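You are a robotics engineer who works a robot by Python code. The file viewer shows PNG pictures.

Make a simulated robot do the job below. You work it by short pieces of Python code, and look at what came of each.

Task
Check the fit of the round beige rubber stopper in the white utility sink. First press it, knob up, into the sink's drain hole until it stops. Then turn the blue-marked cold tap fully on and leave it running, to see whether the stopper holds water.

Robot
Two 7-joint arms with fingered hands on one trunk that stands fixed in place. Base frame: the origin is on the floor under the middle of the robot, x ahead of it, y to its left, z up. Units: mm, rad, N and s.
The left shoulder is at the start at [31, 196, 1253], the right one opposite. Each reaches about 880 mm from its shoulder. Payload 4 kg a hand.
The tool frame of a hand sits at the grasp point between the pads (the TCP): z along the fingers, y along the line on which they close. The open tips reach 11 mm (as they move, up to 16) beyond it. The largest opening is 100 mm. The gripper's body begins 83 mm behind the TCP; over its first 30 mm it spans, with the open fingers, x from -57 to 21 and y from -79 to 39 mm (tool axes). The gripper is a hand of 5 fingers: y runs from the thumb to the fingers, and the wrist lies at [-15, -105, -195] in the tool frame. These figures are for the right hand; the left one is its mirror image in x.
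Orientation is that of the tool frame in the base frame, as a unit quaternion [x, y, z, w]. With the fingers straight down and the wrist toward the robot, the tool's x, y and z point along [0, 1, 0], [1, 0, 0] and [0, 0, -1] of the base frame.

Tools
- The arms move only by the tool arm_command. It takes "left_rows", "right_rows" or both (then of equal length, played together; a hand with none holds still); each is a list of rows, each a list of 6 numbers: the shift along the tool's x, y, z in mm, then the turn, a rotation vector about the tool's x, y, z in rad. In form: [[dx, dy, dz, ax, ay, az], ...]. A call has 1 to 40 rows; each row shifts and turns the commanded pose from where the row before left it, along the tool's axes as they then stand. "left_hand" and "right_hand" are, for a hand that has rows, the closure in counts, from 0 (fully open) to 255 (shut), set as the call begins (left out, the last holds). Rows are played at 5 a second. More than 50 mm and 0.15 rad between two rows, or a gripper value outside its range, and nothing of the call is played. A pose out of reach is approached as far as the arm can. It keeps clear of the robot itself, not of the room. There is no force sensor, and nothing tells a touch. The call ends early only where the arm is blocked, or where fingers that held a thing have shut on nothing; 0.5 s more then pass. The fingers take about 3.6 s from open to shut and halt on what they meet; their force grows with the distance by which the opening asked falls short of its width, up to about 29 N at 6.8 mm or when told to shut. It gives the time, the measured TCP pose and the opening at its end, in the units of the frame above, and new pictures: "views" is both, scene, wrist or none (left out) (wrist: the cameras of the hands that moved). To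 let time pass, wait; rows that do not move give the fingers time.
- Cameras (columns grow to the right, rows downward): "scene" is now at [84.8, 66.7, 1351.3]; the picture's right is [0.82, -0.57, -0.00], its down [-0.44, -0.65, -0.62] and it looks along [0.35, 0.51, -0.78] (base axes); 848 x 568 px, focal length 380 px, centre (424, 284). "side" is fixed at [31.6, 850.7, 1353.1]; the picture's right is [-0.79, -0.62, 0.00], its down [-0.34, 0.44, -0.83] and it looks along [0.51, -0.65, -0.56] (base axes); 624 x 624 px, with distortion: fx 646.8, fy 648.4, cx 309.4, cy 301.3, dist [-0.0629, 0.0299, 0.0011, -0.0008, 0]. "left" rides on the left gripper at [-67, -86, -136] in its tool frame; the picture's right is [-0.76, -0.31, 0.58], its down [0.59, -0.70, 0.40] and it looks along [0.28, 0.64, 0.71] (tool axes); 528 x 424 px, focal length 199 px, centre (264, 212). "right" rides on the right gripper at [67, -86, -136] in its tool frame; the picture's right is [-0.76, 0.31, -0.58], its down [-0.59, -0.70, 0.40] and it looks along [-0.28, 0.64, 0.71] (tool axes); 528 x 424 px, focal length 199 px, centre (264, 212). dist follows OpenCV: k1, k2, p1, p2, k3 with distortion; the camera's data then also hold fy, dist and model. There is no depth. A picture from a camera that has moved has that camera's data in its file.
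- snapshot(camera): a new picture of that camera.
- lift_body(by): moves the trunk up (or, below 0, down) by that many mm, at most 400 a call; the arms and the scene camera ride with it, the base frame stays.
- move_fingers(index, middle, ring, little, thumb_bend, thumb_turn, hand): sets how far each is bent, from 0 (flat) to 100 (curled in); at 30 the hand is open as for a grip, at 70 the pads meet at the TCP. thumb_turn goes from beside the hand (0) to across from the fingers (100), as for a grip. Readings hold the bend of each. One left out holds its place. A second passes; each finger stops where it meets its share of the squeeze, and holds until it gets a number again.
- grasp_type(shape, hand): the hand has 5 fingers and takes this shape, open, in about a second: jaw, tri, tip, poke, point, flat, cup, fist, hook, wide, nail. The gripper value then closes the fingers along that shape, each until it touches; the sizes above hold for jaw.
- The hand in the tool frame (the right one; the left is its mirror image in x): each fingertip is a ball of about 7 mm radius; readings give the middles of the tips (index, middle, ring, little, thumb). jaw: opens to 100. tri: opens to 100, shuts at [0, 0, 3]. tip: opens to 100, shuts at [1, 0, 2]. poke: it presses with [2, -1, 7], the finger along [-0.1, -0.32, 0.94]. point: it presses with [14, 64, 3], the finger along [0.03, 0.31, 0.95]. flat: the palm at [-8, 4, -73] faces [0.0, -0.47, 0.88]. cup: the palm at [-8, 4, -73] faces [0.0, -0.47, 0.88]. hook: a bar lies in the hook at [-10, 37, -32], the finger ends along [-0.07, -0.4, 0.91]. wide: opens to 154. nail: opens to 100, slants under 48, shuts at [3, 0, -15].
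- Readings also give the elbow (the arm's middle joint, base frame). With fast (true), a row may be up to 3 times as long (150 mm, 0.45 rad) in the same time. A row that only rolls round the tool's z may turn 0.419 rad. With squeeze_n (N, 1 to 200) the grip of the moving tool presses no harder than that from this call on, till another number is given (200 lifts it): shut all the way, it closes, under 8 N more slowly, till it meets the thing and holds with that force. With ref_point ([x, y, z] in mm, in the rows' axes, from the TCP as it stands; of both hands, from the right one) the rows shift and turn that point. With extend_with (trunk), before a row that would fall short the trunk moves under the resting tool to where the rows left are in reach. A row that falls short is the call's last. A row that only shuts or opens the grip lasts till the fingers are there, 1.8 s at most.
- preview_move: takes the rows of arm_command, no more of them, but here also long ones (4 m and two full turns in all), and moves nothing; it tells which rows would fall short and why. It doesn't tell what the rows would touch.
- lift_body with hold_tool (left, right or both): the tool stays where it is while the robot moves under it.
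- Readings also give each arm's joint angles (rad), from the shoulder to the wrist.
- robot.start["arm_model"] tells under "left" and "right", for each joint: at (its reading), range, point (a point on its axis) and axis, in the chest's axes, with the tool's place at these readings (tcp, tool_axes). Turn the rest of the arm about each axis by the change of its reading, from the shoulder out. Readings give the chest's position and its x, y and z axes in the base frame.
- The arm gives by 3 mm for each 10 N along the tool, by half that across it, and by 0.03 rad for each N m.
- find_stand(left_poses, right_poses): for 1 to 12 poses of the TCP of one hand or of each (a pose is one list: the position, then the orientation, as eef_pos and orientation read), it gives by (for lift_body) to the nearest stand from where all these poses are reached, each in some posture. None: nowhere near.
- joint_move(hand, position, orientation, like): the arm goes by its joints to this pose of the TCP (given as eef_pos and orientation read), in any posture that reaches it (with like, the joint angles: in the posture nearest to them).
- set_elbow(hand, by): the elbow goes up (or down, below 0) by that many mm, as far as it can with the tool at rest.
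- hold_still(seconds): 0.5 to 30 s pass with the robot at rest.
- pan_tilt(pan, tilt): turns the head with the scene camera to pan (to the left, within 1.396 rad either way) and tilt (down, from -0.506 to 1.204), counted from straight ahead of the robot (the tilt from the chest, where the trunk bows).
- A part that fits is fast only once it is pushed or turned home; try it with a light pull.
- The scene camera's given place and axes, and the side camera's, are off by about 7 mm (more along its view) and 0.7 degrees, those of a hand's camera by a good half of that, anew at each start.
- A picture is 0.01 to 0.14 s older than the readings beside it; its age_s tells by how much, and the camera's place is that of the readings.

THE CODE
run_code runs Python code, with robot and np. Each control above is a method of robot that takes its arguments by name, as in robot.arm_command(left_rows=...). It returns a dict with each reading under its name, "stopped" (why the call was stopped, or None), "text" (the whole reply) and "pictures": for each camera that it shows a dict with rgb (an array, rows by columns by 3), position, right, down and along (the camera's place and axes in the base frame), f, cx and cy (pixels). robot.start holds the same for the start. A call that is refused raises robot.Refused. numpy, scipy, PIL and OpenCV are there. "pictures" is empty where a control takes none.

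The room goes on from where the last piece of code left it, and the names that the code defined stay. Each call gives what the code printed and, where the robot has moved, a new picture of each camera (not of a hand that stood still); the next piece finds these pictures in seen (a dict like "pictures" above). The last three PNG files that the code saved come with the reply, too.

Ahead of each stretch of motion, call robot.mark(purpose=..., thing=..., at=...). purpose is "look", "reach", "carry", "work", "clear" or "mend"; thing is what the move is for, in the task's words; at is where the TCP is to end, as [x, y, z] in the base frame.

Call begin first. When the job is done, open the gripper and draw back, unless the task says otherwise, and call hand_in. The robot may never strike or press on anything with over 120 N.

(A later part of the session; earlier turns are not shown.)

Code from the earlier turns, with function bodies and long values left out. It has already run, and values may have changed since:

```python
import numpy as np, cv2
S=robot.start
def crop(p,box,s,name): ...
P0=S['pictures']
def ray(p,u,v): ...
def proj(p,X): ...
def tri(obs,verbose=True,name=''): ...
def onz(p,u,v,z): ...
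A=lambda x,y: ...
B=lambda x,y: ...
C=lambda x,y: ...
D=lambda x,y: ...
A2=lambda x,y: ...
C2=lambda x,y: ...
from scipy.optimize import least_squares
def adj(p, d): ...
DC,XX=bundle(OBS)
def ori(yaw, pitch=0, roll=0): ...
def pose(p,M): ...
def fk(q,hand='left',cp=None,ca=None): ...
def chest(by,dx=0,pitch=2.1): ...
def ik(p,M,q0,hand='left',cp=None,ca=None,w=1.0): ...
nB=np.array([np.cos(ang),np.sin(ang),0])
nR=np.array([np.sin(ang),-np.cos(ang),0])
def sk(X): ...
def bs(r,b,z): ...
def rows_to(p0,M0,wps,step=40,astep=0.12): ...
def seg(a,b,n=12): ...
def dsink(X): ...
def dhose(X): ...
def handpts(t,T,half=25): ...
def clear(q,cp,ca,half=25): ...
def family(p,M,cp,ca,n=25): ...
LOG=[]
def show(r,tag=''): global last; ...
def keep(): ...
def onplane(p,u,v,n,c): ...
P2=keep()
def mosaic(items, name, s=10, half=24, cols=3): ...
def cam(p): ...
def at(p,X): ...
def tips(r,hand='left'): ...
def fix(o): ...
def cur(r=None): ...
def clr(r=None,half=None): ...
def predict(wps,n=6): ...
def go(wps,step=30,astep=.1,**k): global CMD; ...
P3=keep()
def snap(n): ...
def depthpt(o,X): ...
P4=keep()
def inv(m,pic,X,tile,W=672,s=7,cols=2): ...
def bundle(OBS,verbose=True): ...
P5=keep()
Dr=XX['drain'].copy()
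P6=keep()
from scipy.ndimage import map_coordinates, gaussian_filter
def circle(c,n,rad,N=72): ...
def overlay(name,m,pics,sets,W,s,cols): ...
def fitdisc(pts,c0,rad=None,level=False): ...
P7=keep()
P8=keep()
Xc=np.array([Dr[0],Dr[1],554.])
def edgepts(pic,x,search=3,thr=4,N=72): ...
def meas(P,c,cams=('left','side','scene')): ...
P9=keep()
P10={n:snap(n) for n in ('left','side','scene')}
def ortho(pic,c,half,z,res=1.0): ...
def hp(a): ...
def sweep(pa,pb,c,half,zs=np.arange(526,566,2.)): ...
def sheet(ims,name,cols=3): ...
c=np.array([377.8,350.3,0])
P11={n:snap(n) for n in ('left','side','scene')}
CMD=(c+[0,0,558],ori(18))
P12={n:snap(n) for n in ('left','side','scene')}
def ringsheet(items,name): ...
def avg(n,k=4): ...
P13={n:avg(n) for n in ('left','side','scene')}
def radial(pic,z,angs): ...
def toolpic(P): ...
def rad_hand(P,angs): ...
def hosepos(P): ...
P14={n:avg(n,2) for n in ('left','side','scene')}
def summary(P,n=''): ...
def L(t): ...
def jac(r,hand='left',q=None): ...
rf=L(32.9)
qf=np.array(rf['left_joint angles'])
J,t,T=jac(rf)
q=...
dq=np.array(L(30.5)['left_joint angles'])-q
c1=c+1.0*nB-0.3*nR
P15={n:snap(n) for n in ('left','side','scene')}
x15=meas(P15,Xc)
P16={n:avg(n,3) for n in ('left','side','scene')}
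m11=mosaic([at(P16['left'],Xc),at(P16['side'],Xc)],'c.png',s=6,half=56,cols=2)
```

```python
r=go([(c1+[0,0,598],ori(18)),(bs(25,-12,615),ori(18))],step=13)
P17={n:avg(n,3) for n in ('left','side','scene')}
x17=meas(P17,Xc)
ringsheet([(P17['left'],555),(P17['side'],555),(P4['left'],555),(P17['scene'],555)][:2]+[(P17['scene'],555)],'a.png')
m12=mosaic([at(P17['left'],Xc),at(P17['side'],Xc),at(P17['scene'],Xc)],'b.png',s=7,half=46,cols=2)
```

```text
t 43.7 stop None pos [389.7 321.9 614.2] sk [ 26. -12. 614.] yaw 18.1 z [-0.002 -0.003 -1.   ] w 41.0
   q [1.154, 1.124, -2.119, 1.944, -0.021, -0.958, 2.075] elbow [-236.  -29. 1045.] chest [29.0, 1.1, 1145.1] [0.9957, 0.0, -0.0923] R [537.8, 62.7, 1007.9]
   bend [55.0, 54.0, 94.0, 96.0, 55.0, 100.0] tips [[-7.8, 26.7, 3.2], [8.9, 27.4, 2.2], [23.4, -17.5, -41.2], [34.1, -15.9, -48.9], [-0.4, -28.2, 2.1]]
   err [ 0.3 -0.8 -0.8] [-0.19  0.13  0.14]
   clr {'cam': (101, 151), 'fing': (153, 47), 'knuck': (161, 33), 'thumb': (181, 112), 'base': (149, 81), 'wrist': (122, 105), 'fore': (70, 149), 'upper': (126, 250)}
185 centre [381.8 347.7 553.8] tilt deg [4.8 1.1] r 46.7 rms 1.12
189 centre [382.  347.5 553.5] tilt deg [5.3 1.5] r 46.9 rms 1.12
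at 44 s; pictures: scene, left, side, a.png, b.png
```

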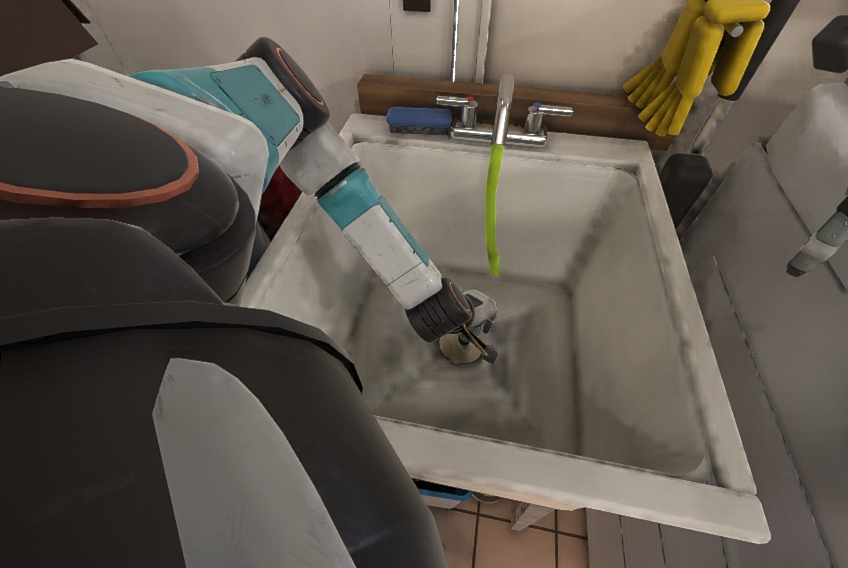

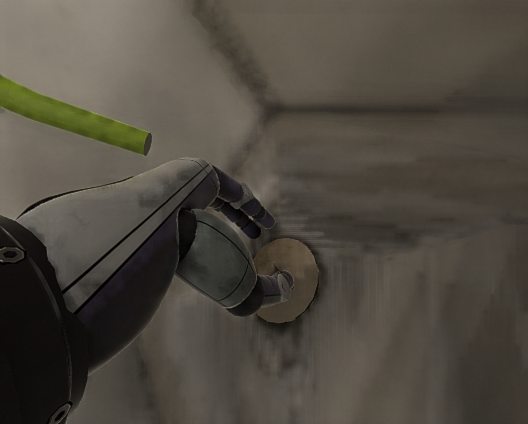

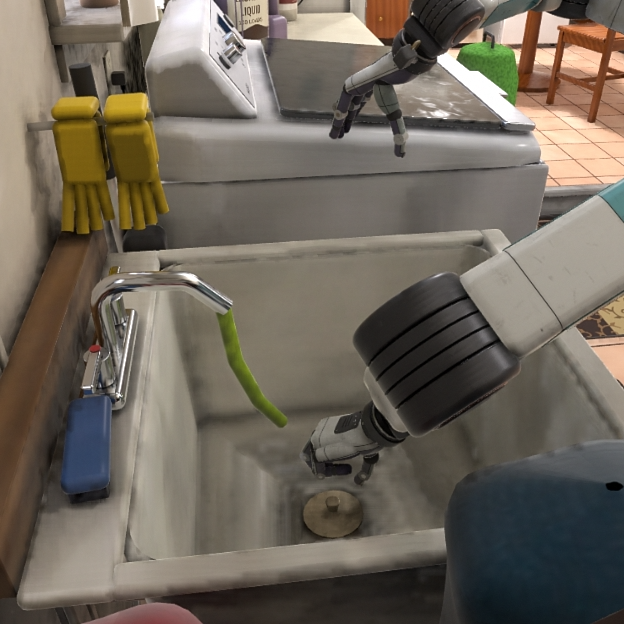

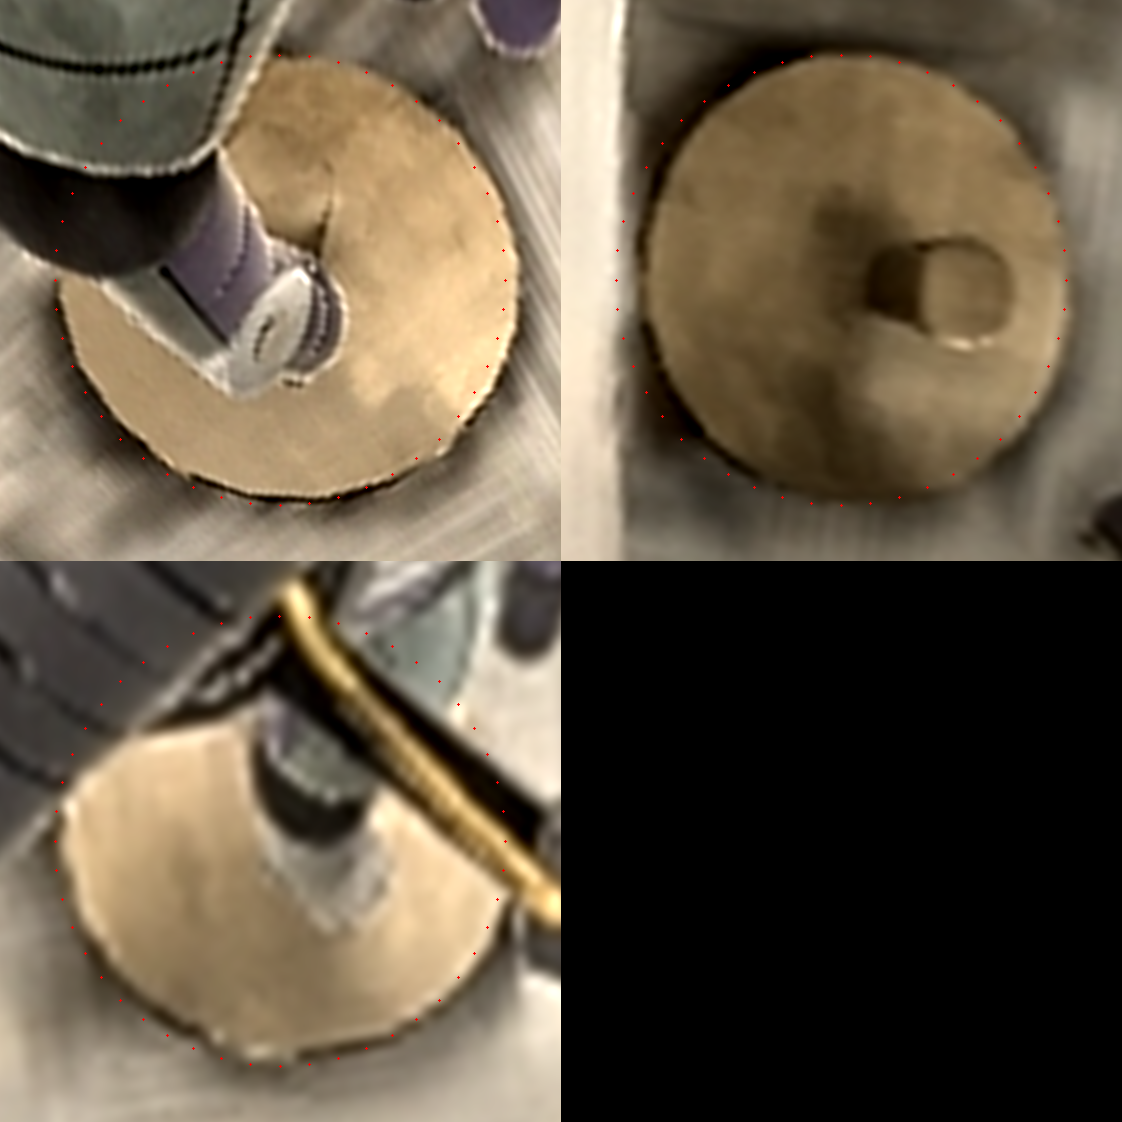

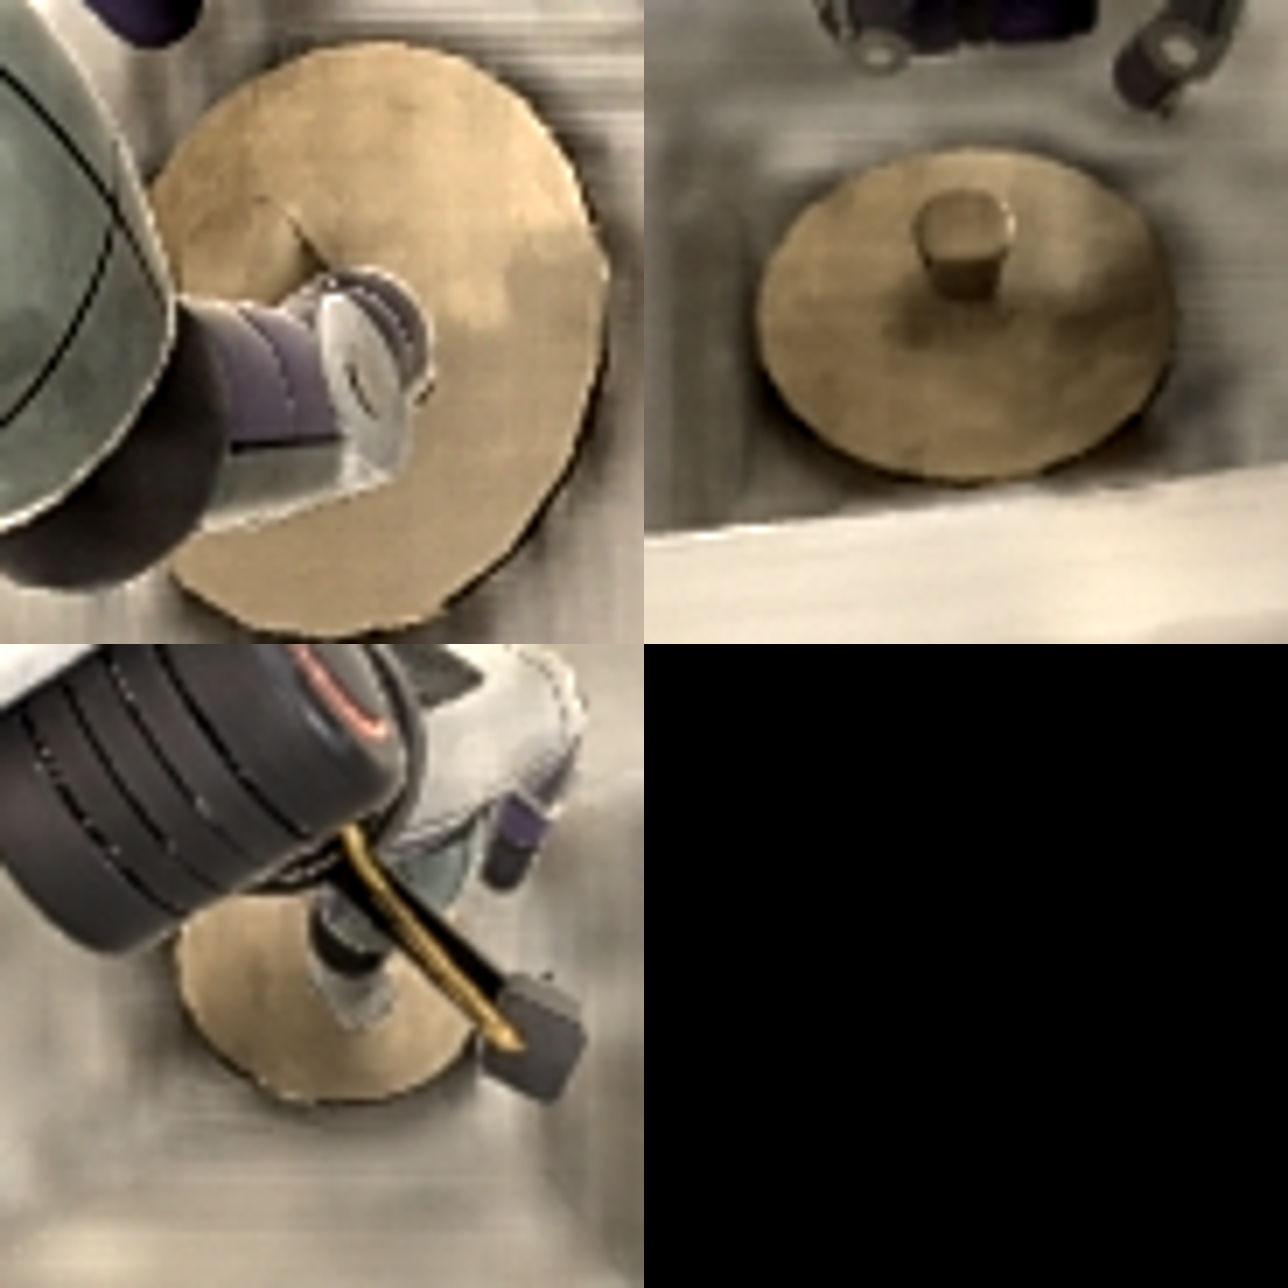

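```python
def rim(pic,c,z,angs,lo=38,hi=52):
    a=ortho(pic,c,56,z,.2); ch=a[...,0]-a[...,2]; lum=a.mean(2); out=[]
    for t in np.radians(angs):
        rr=np.arange(lo*5,hi*5.)
        g=lambda f: np.mean([map_coordinates(f,[280-rr*np.sin(t+e),280+rr*np.cos(t+e)],order=1) for e in np.linspace(-.06,.06,7)],0)
        pc=gaussian_filter(g(ch),2); d=np.gradient(pc); k=int(np.argmin(d[2:-2]))+2
        s=(d[k-1]-d[k+1])/(2*(d[k-1]-2*d[k]+d[k+1])+1e-9)
        rad=(rr[k]+np.clip(s,-1,1))*.2
        out.append(np.array([c[0],c[1],z])+rad*(np.cos(t)*nR+np.sin(t)*nB))
    return np.array(out)
def fitone(pic,c,z,angs):
    X=rim(pic,c,z,angs); o=cam(pic)['position']; d=X-o
    def f(x):
        cc=np.array([c[0],c[1],z])+x[0]*nR+x[1]*nB; n=x[2]*nR+x[3]*nB+[0,0,1]
        Y=o+d*(((cc-o)@n)/(d@n))[:,None]; return np.linalg.norm(Y-cc,axis=1)-x[4]
    s=least_squares(f,[0,0,0,0,45.],loss='soft_l1',f_scale=.4,x_scale=[1,1,.02,.02,1]); rms=np.sqrt(np.median(s.fun**2))*1.48
    sdv=np.sqrt(np.diag(np.linalg.inv(s.jac.T@s.jac)))*rms
    return 'c %s tilt(r,b) %s +-%s R %.1f rms %.2f'%(s.x[:2].round(1),np.degrees(s.x[2:4]).round(1),np.degrees(sdv[2:4]).round(1),s.x[4],rms)
cD=XX['disc']
print('corner side',fitone(P0['side'],cD,551,np.arange(30,335,7.5)))
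print('corner side4',fitone(P4['side'],cD,551,np.arange(60,320,7.5)))
print('corner left3',fitone(P3['left'],cD,551,np.arange(50,330,7.5)))
print('corner left4',fitone(P4['left'],cD,551,np.r_[np.arange(-160,-20,7.5),np.arange(20,140,7.5)]))
print('corner left5',fitone(P5['left'],cD,551,np.arange(-165,50,5)))
print('P17 side',fitone(P17['side'],Dr,555,np.arange(0,360,7.5),35,52))
print('P17 left',fitone(P17['left'],Dr,555,np.arange(-175,88,5)))
print('P17 scene',fitone(P17['scene'],Dr,555,np.arange(175,340,5)))
print('P16 left',fitone(P16['left'],Dr,555,np.arange(-130,48,5)))
for n,P in dict(P7=P7,P8=P8,P9=P9,P10=P10,P12=P12,P13=P13,P14=P14,P15=P15).items(): print(n,'left',fitone(P['left'],Dr,555,np.arange(-168,52,5)),'| side',fitone(P['side'],Dr,555,np.r_[np.arange(62,160,5),np.arange(205,285,5)],36,52))
print('P6 left',fitone(P6['left'],Dr,581,np.arange(-168,52,5)),'| side',fitone(P6['side'],Dr,581,np.arange(62,285,5),35,53))
```

```text
corner side c [0.4 1. ] tilt(r,b) [ 0.2 -0.2] +-[0.6 0.5] R 44.2 rms 0.55
corner side4 c [0.  0.5] tilt(r,b) [0.5 0.2] +-[1.1 0.7] R 44.2 rms 0.68
corner left3 c [0.6 2.4] tilt(r,b) [-1.4 -1.1] +-[0.6 0.9] R 44.6 rms 0.46
corner left4 c [-0.4  1.6] tilt(r,b) [-1.2 -0.7] +-[0.4 0.4] R 45.2 rms 0.26
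corner left5 c [-0.7  5.3] tilt(r,b) [-0.8 -0.2] +-[0.5 0.5] R 45.7 rms 0.22
Traceback (most recent call last):
  File "code43", line 26, in <module>
    print('P17 side',fitone(P17['side'],Dr,555,np.arange(0,360,7.5),35,52))
                     ~~~~~~^^^^^^^^^^^^^^^^^^^^^^^^^^^^^^^^^^^^^^^^^^^^^^^
TypeError: fitone() takes 4 positional arguments but 6 were given
at 44 s; pictures: none, as the robot has not moved
```

```python
rim.__defaults__=(36,52)
print('P17 side',fitone(P17['side'],Dr,555,np.arange(0,360,7.5)))
print('P17 left',fitone(P17['left'],Dr,555,np.arange(-175,88,5)))
print('P17 scene',fitone(P17['scene'],Dr,555,np.arange(175,340,5)))
print('P16 left',fitone(P16['left'],Dr,555,np.arange(-130,48,5)))
for n,P in dict(P7=P7,P8=P8,P9=P9,P10=P10,P12=P12,P13=P13,P14=P14,P15=P15).items(): print(n,'left',fitone(P['left'],Dr,555,np.arange(-168,52,5)),'| side',fitone(P['side'],Dr,555,np.r_[np.arange(62,160,5),np.arange(205,285,5)]))
print('P6 left',fitone(P6['left'],Dr,581,np.arange(-168,52,5)),'| side',fitone(P6['side'],Dr,581,np.arange(62,285,5)))
print('P11 left',fitone(P11['left'],Dr,578,np.arange(-168,52,5)),'| side',fitone(P11['side'],Dr,578,np.arange(62,285,5)))
```

```text
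P17 side c [3.3 0.3] tilt(r,b) [3.7 3. ] +-[0.3 0.3] R 44.7 rms 0.36
P17 left c [2.4 1. ] tilt(r,b) [3.8 2.7] +-[0.2 0.1] R 45.4 rms 0.16
P17 scene c [2.5 4. ] tilt(r,b) [0.7 0.3] +-[2.3 3.9] R 46.3 rms 0.40
P16 left c [1.5 0.4] tilt(r,b) [1.  0.9] +-[1.6 0.7] R 44.7 rms 0.31
P7 left c [-0.8  1.9] tilt(r,b) [-1.7 -1.3] +-[0.3 0.3] R 45.8 rms 0.14 | side c [ 1.  -0.6] tilt(r,b) [-0.4  0.2] +-[1.2 0.6] R 44.6 rms 0.39
P8 left c [0.8 2.3] tilt(r,b) [-2.1  0.7] +-[0.3 0.3] R 45.7 rms 0.17 | side c [0.1 0.3] tilt(r,b) [1.7 0.6] +-[0.9 0.5] R 44.9 rms 0.36
P9 left c [0.5 2.1] tilt(r,b) [-1.9  0.4] +-[0.5 0.4] R 45.4 rms 0.25 | side c [0.1 0.5] tilt(r,b) [1.  1.3] +-[1.1 0.5] R 44.6 rms 0.39
P10 left c [-0.3  1.3] tilt(r,b) [-3.6  1.8] +-[0.6 0.7] R 46.2 rms 0.35 | side c [ 2.3 -1.9] tilt(r,b) [-4.1  3.4] +-[0.8 0.4] R 44.9 rms 0.25
P12 left c [-0.7  0.8] tilt(r,b) [-0.3 -0.6] +-[0.2 0.2] R 45.6 rms 0.13 | side c [ 1.6 -1.6] tilt(r,b) [ 1.  -0.1] +-[0.4 0.2] R 45.0 rms 0.16
P13 left c [2.6 1.2] tilt(r,b) [-2.7  0.5] +-[0.5 0.5] R 45.7 rms 0.26 | side c [ 4.1 -1.7] tilt(r,b) [-2.9  2.1] +-[1.1 0.5] R 44.8 rms 0.34
P14 left c [1.3 3.9] tilt(r,b) [-3.2  1. ] +-[0.5 0.6] R 45.5 rms 0.27 | side c [1.8 2.3] tilt(r,b) [-2.6  2.6] +-[1.  0.4] R 44.7 rms 0.33
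P15 left c [0.6 0.2] tilt(r,b) [-1.1  0.1] +-[0.4 0.4] R 45.4 rms 0.22 | side c [3.3 0.3] tilt(r,b) [-2.2 -0.2] +-[1.  0.6] R 44.6 rms 0.31
P6 left c [2.1 0.7] tilt(r,b) [-1.8 -1.1] +-[0.3 0.3] R 45.3 rms 0.17 | side c [4.7 0.9] tilt(r,b) [-6.1 -0.1] +-[2.1 0.9] R 44.8 rms 0.52
P11 left c [ 1.1 -0.6] tilt(r,b) [-4.2  0.9] +-[0.5 0.6] R 45.3 rms 0.32 | side c [ 1.3 -0.7] tilt(r,b) [-4.1  4.8] +-[0.9 0.6] R 44.7 rms 0.33
at 44 s; pictures: none, as the robot has not moved
```

```python
robot.mark(purpose='mend',thing='rubber stopper',at=[378.0,349.0,575.0])
Y=4
kn=bs(2.0+1.2,0.8+0.9,0)   # knob axis at finger height
e=np.array([1.0,-1.8,-0.8])
w=[(kn+[0,0,600]-e,ori(Y)),(kn+[0,0,575]-e,ori(Y))]
predict(w)
r=go(w,step=10,astep=.07,left_hand=190)
def state(tag,z=556.5,pics=False):
    P={n:snap(n) for n in ('left','side','scene')}
    print(tag,'left',fitone(P['left'],Dr,z,np.arange(-145,32,4)),'| side',fitone(P['side'],Dr,z,np.r_[np.arange(95,165,5),np.arange(195,260,5)]))
    return P
P18=state('P18')
ringsheet([(P18['left'],556.5),(P18['side'],556.5)],'a.png')
```

```text
pred [ 1.15  1.2  -2.16  1.85 -0.21 -0.68  2.01] 0.0 [-261.  -34. 1056.] {'cam': (113, 144), 'fing': (134, 61), 'knuck': (141, 34), 'thumb': (194, 112), 'base': (139, 77), 'wrist': (118, 99), 'fore': (43, 139), 'upper': (135, 275)}
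pred [ 1.09  1.14 -2.14  1.77 -0.27 -0.67  2.08] 0.0 [-248.  -34. 1039.] {'cam': (111, 142), 'fing': (133, 82), 'knuck': (140, 51), 'thumb': (193, 118), 'base': (138, 75), 'wrist': (116, 95), 'fore': (37, 133), 'upper': (118, 259)}
 t 45.5 stop None pos [383.6 346.7 576.8] sk [  4.   1. 577.] yaw 4.4 z [-0.003 -0.    -1.   ] w 26.3
   q [1.07, 1.143, -2.114, 1.773, -0.248, -0.672, 2.053] elbow [-250.  -34. 1035.] chest [29.0, 0.9, 1145.1] [0.9957, 0.0, -0.0923] R [537.9, 62.5, 1007.8]
   bend [60.0, 60.0, 94.0, 96.0, 59.0, 100.0] tips [[-8.3, 20.3, 3.8], [8.3, 19.7, 4.6], [24.4, -16.0, -41.0], [32.9, -16.4, -48.2], [0.0, -19.6, 3.1]]
   err [ 1.1 -2.9  1. ] [-0.01  0.16  0.37]
   clr {'cam': (111, 141), 'fing': (138, 82), 'knuck': (139, 49), 'thumb': (195, 116), 'base': (141, 73), 'wrist': (119, 93), 'fore': (37, 131), 'upper': (117, 260)}
P18 left c [ 2.6 -0.2] tilt(r,b) [2.1 2.6] +-[1.  0.4] R 44.5 rms 0.24 | side c [ 1.8 -0. ] tilt(r,b) [5.9 4.7] +-[3.3 1.3] R 44.7 rms 0.42
at 46 s; pictures: scene, left, side, a.png
```

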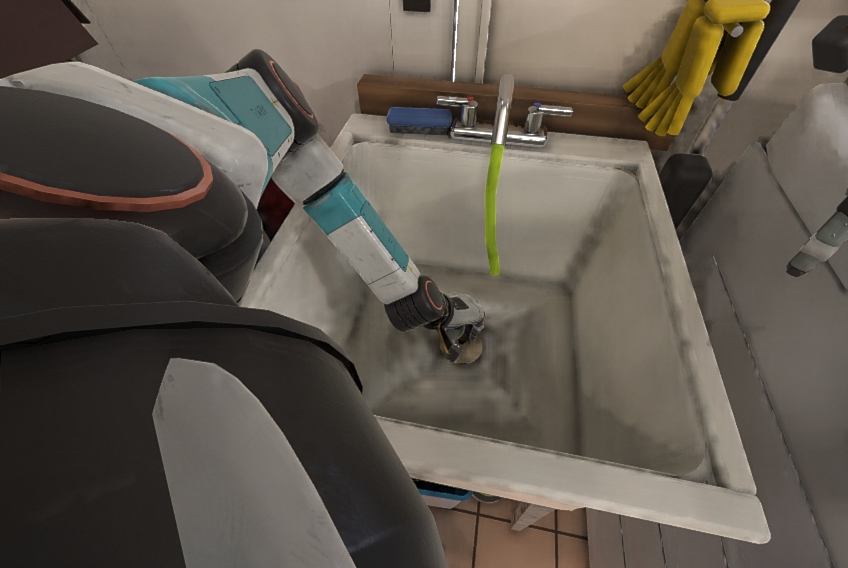

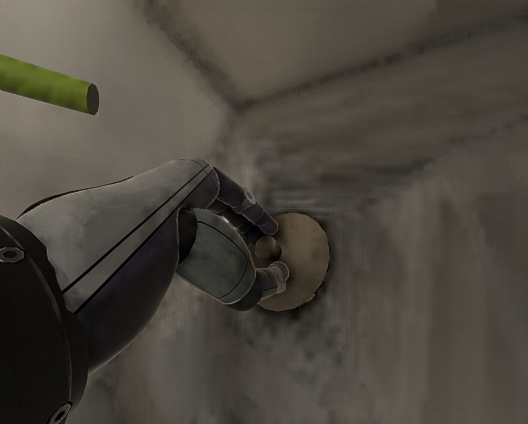

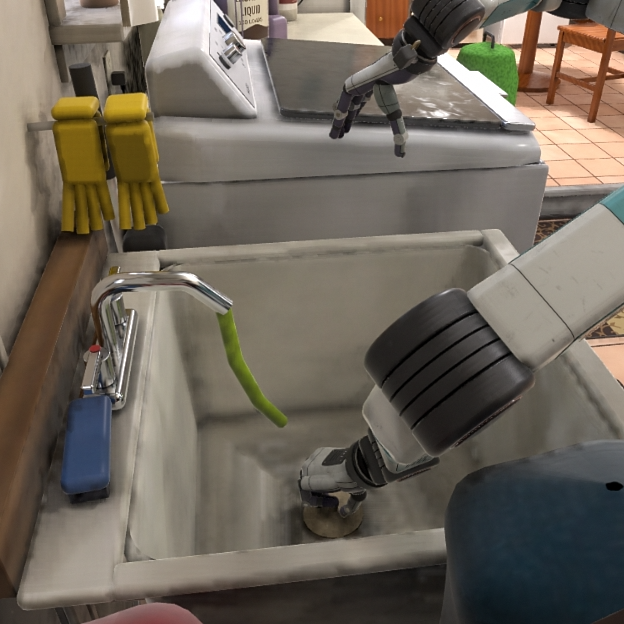

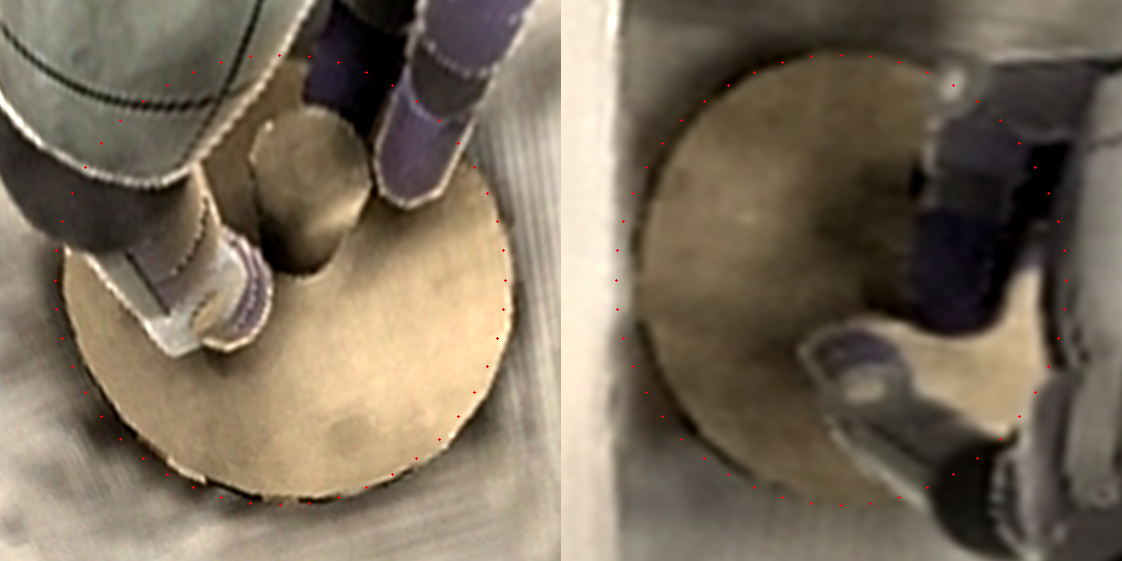

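```python
yv=ori(Y)[:,1]; xv=ori(Y)[:,0]
cA=CMD[0].copy()
r=go([(cA-6*yv+[0,0,-1]+0.5*xv,ori(Y)),(cA-11*yv+[0,0,-1]+0.5*xv,ori(Y))],step=2.5)
P19=state('P19')
ringsheet([(P18['left'],556.5),(P18['side'],556.5),(P19['left'],556.5),(P19['side'],556.5)],'a.png')
ringsheet([(P18['scene'],556.5),(P19['scene'],556.5)],'b.png')
```

```text
t 47.0 stop None pos [372.8 345.7 573.3] sk [ -3.  -7. 573.] yaw 4.3 z [-0.003 -0.    -1.   ] w 27.0
   q [1.07, 1.15, -2.142, 1.791, -0.283, -0.691, 2.087] elbow [-250.  -37. 1034.] chest [29.1, 0.9, 1144.4] [0.9957, 0.0, -0.0928] R [537.9, 62.5, 1007.8]
   bend [60.0, 60.0, 94.0, 96.0, 59.0, 100.0] tips [[-8.3, 20.3, 3.8], [8.3, 19.7, 4.6], [24.4, -16.0, -41.0], [32.9, -16.4, -48.2], [0.0, -19.6, 3.1]]
   err [ 1.3 -3.6 -1.5] [-0.01  0.16  0.3 ]
   clr {'cam': (103, 151), 'fing': (146, 90), 'knuck': (147, 58), 'thumb': (187, 128), 'base': (132, 85), 'wrist': (111, 104), 'fore': (32, 142), 'upper': (117, 263)}
P19 left c [3.4 1.2] tilt(r,b) [-1.  -3.1] +-[0.6 0.3] R 45.5 rms 0.16 | side c [-2.4  0.7] tilt(r,b) [ 4.8 -1.6] +-[1.3 0.5] R 43.6 rms 0.24
at 47 s; pictures: scene, left, side, a.png, b.png
```

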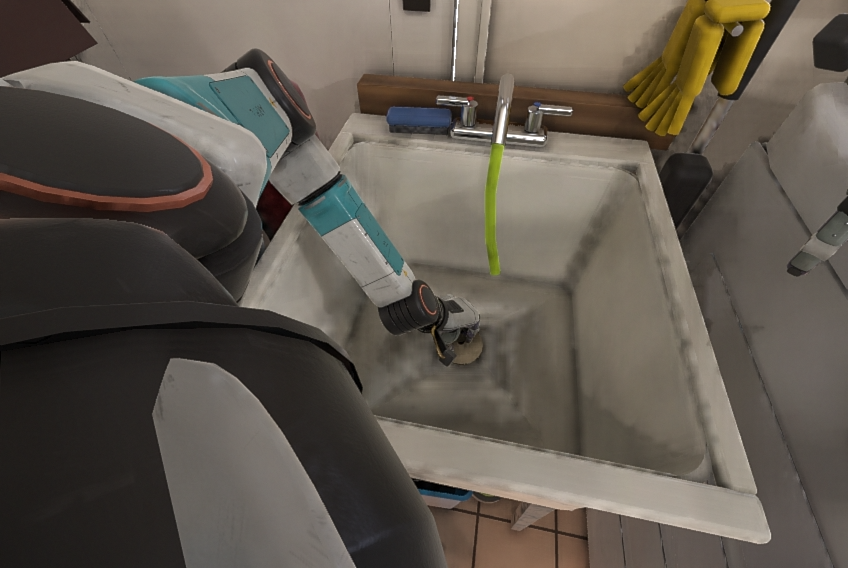

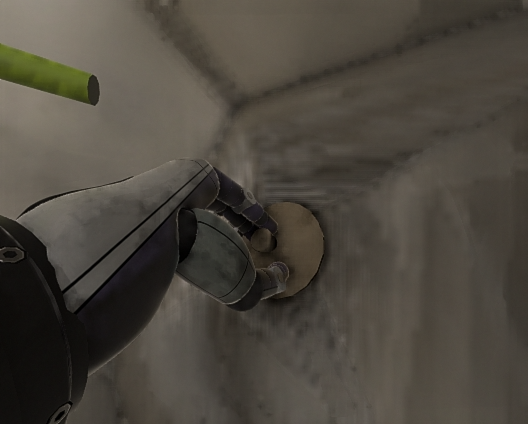

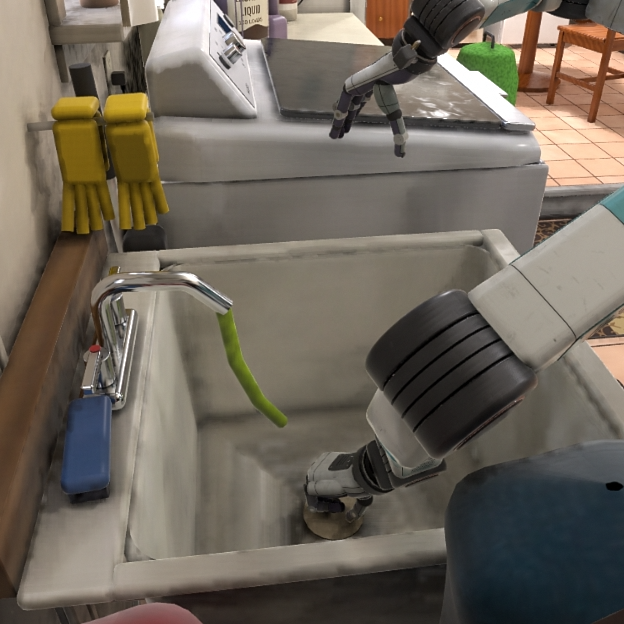

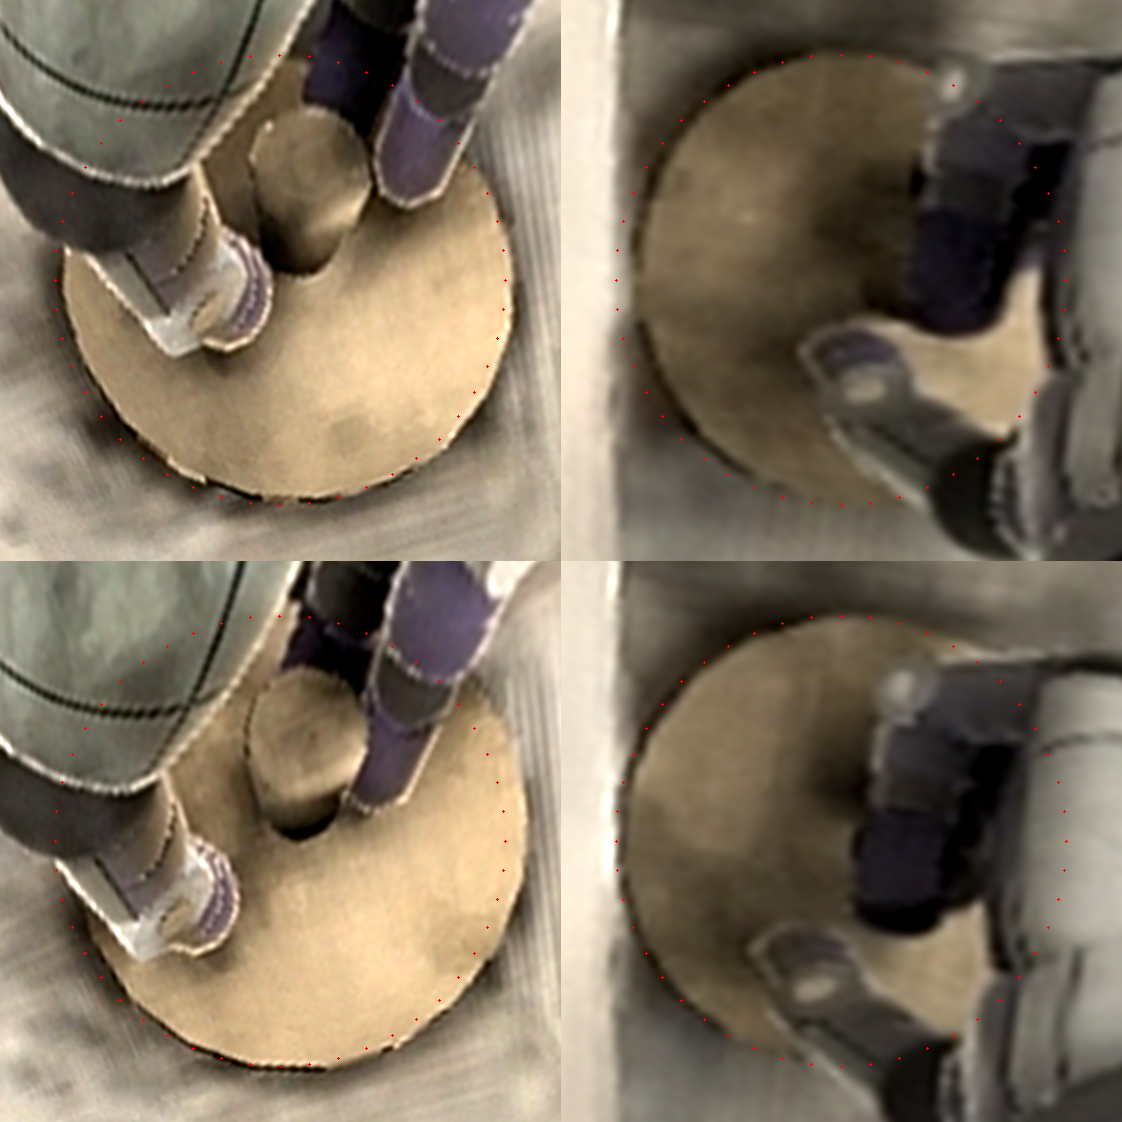

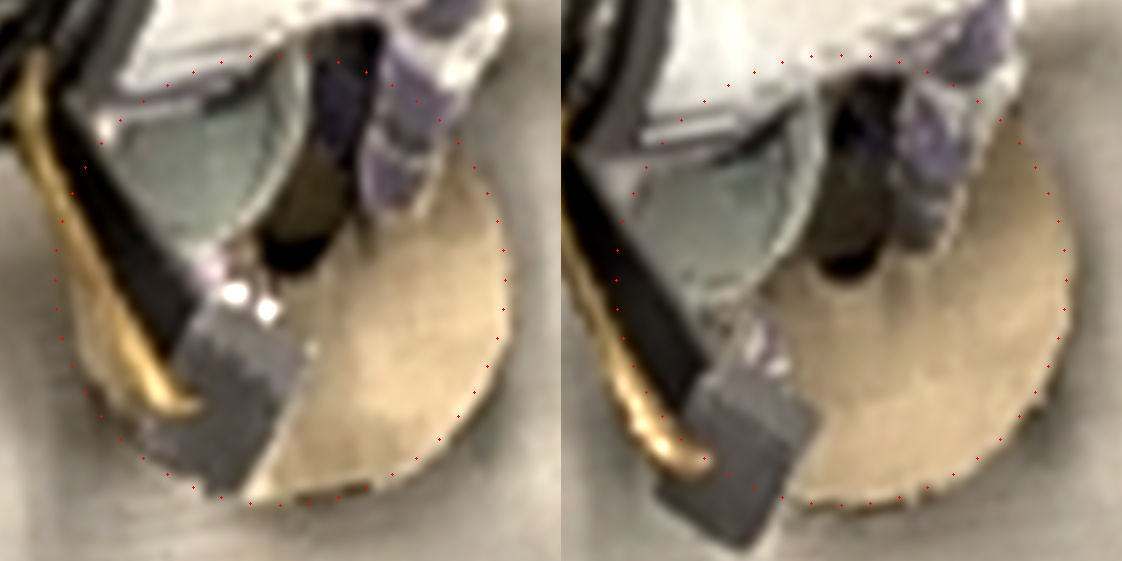

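```python
r=go([(cA-15.5*yv+[0,0,-1]+2*xv,ori(Y))],step=2.5)
P20=state('P20')
r=go([(cA-8*yv+[0,0,-1]+2*xv,ori(Y))],step=4)
P21=state('P21')
ringsheet([(P20['left'],556.5),(P20['side'],556.5),(P21['left'],556.5),(P21['side'],556.5)],'a.png')
ringsheet([(P20['scene'],556.5),(P21['scene'],556.5)],'b.png')
```

```text
t 47.7 stop None pos [368.2 348.9 573.5] sk [ -8.  -8. 574.] yaw 4.3 z [-0.003 -0.    -1.   ] w 27.1
   q [1.061, 1.159, -2.138, 1.799, -0.297, -0.695, 2.091] elbow [-256.  -38. 1036.] chest [29.2, 0.9, 1144.4] [0.9957, 0.0, -0.0929] R [537.9, 62.5, 1007.7]
   bend [60.0, 59.0, 94.0, 96.0, 59.0, 100.0] tips [[-8.3, 20.3, 3.8], [8.3, 19.7, 4.6], [24.4, -16.0, -41.0], [32.9, -16.4, -48.2], [0.0, -19.6, 3.1]]
   err [ 1.3 -1.6 -1.3] [-0.01  0.16  0.3 ]
   clr {'cam': (101, 154), 'fing': (148, 92), 'knuck': (149, 60), 'thumb': (183, 132), 'base': (128, 89), 'wrist': (107, 109), 'fore': (30, 146), 'upper': (118, 266)}
P20 left c [-3.1 -0.8] tilt(r,b) [-3.4 -3.7] +-[0.8 0.4] R 45.5 rms 0.18 | side c [ 3.5 -2.8] tilt(r,b) [-9.6 -1.9] +-[3.5 1.1] R 46.6 rms 0.25
 t 48.5 stop None pos [375.3 348.5 573. ] sk [ -3.  -4. 573.] yaw 4.3 z [ 0.  0. -1.] w 27.1
   q [1.07, 1.152, -2.135, 1.785, -0.279, -0.681, 2.08] elbow [-251.  -38. 1037.] chest [29.2, 1.0, 1144.4] [0.9957, 0.0, -0.0929] R [537.9, 62.6, 1007.8]
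   bend [60.0, 59.0, 94.0, 96.0, 59.0, 100.0] tips [[-8.3, 20.3, 3.8], [8.3, 19.7, 4.6], [24.4, -16.0, -41.0], [32.9, -16.4, -48.2], [0.0, -19.6, 3.1]]
   err [ 0.9 -2.5 -1.8] [0.  0.  0.3]
   clr {'cam': (106, 148), 'fing': (142, 88), 'knuck': (144, 55), 'thumb': (187, 125), 'base': (133, 82), 'wrist': (112, 102), 'fore': (32, 139), 'upper': (118, 263)}
P21 left c [-1. -2.] tilt(r,b) [-4.  -3.3] +-[0.5 0.3] R 45.3 rms 0.13 | side c [ 0.5 -2.5] tilt(r,b) [-4.  -2.3] +-[3.8 1.4] R 45.8 rms 0.39
at 49 s; pictures: scene, side, a.png, b.png
```

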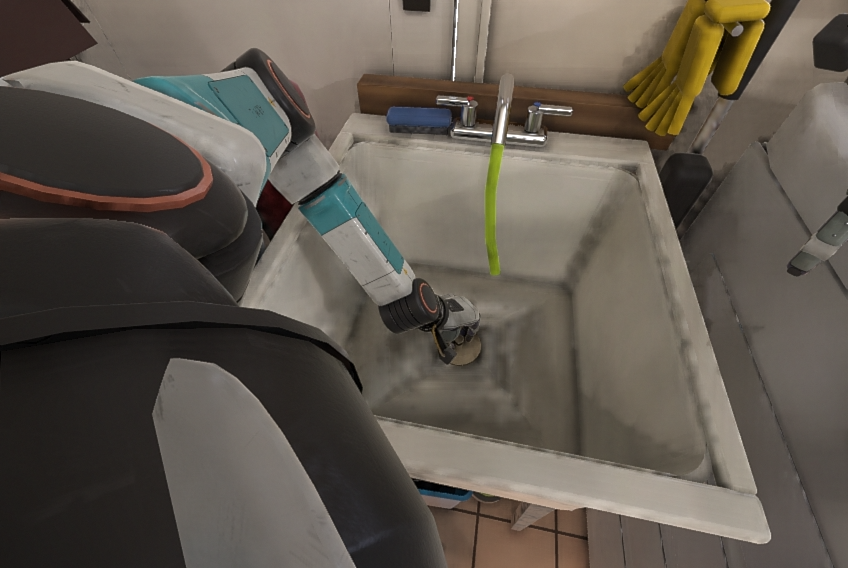

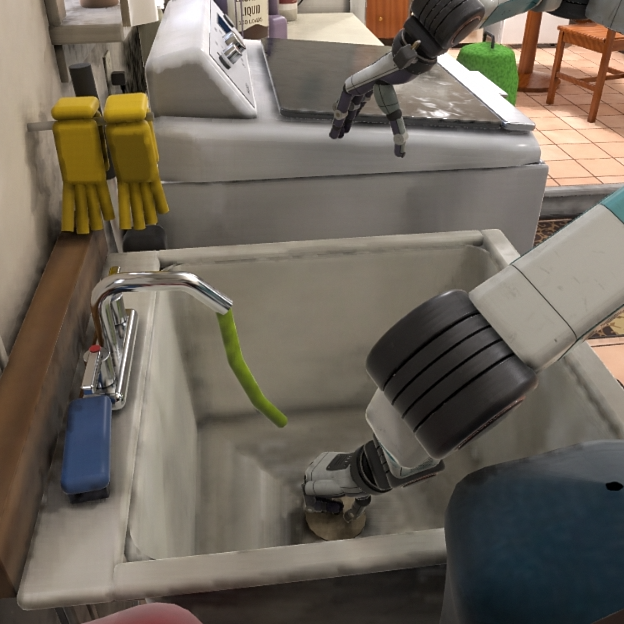

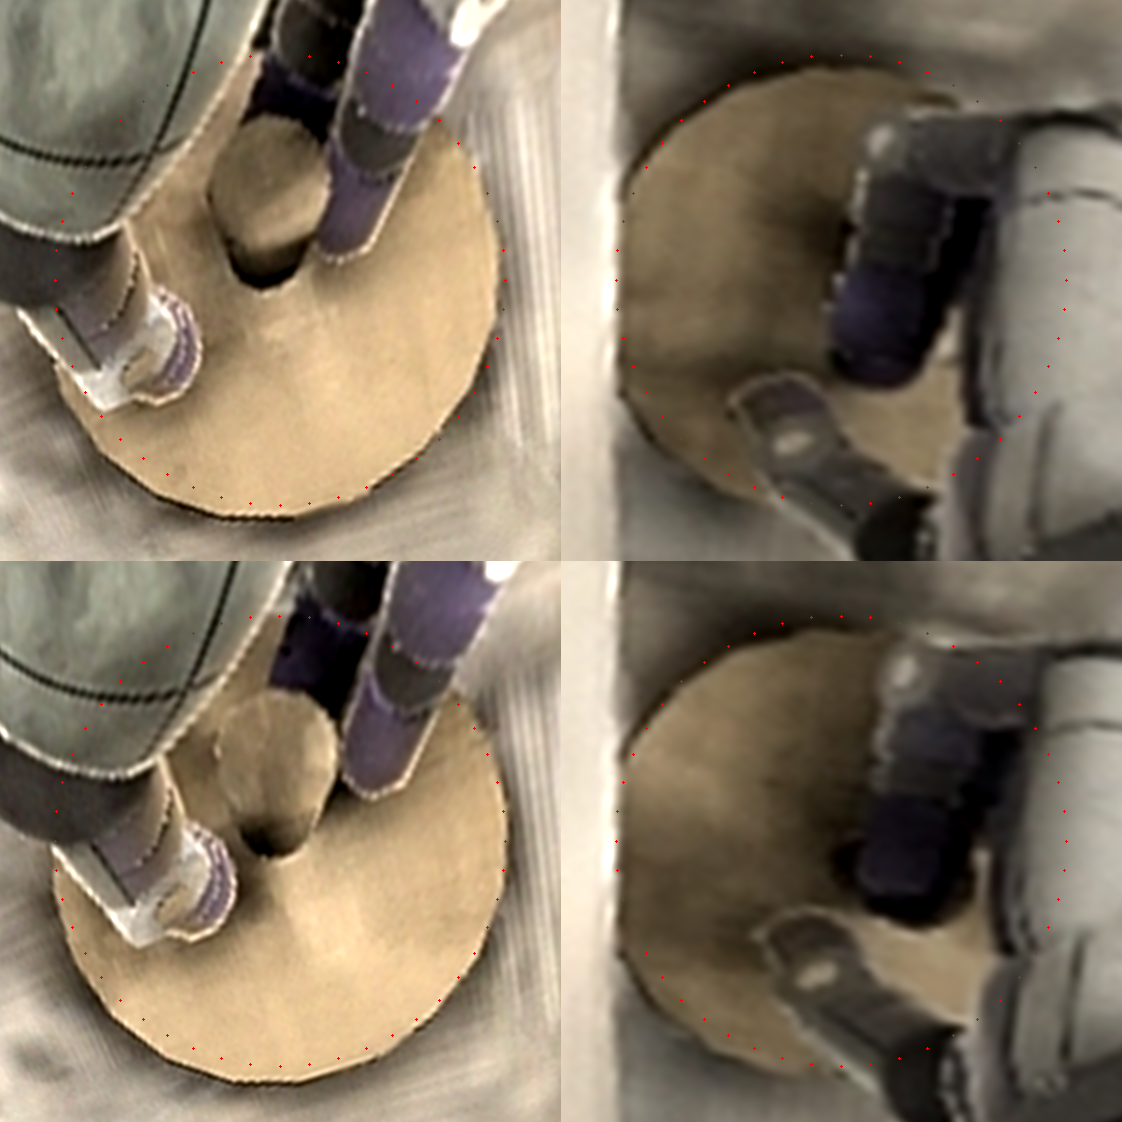

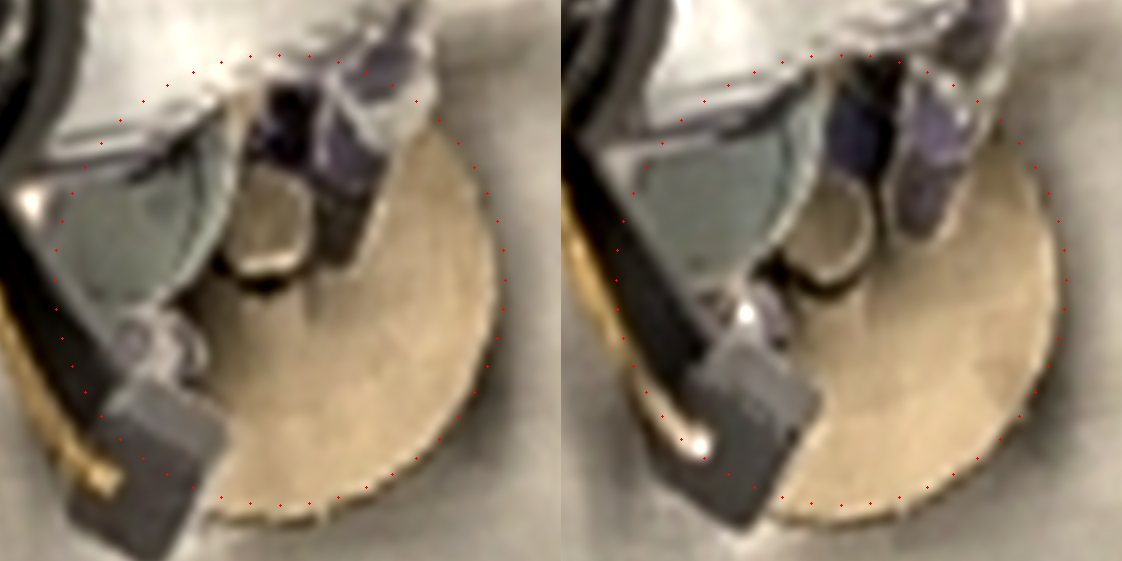

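```python
cB=cA+[0,0,-1]+2*xv
r=go([(cB-15*yv,ori(Y)),(cB-19*yv,ori(Y))],step=3.5)
P22=state('P22')
ringsheet([(P22['left'],556.5),(P22['side'],556.5),(P20['scene'],556.5),(P22['scene'],556.5)],'a.png')
```

```text
t 50.5 stop None pos [365.6 348.4 574.2] sk [-10. -10. 574.] yaw 4.3 z [ 0.  0. -1.] w 27.1
   q [1.049, 1.168, -2.129, 1.81, -0.304, -0.698, 2.089] elbow [-258.  -38. 1035.] chest [29.2, 0.9, 1144.4] [0.9957, 0.0, -0.0929] R [537.9, 62.5, 1007.7]
   bend [60.0, 59.0, 94.0, 96.0, 59.0, 100.0] tips [[-8.3, 20.3, 3.8], [8.3, 19.7, 4.6], [24.4, -16.0, -41.0], [32.9, -16.4, -48.2], [0.0, -19.6, 3.1]]
   err [ 2.2 -1.8 -0.6] [0.  0.  0.3]
   clr {'cam': (98, 158), 'fing': (151, 93), 'knuck': (153, 62), 'thumb': (180, 135), 'base': (126, 93), 'wrist': (105, 113), 'fore': (27, 150), 'upper': (118, 269)}
P22 left c [-4.1 -3.8] tilt(r,b) [-1.4 -4.3] +-[0.9 0.5] R 44.9 rms 0.22 | side c [-4.8 -5. ] tilt(r,b) [1.2 2. ] +-[7.2 2.9] R 44.3 rms 0.66
at 51 s; pictures: scene, left, side, a.png
```

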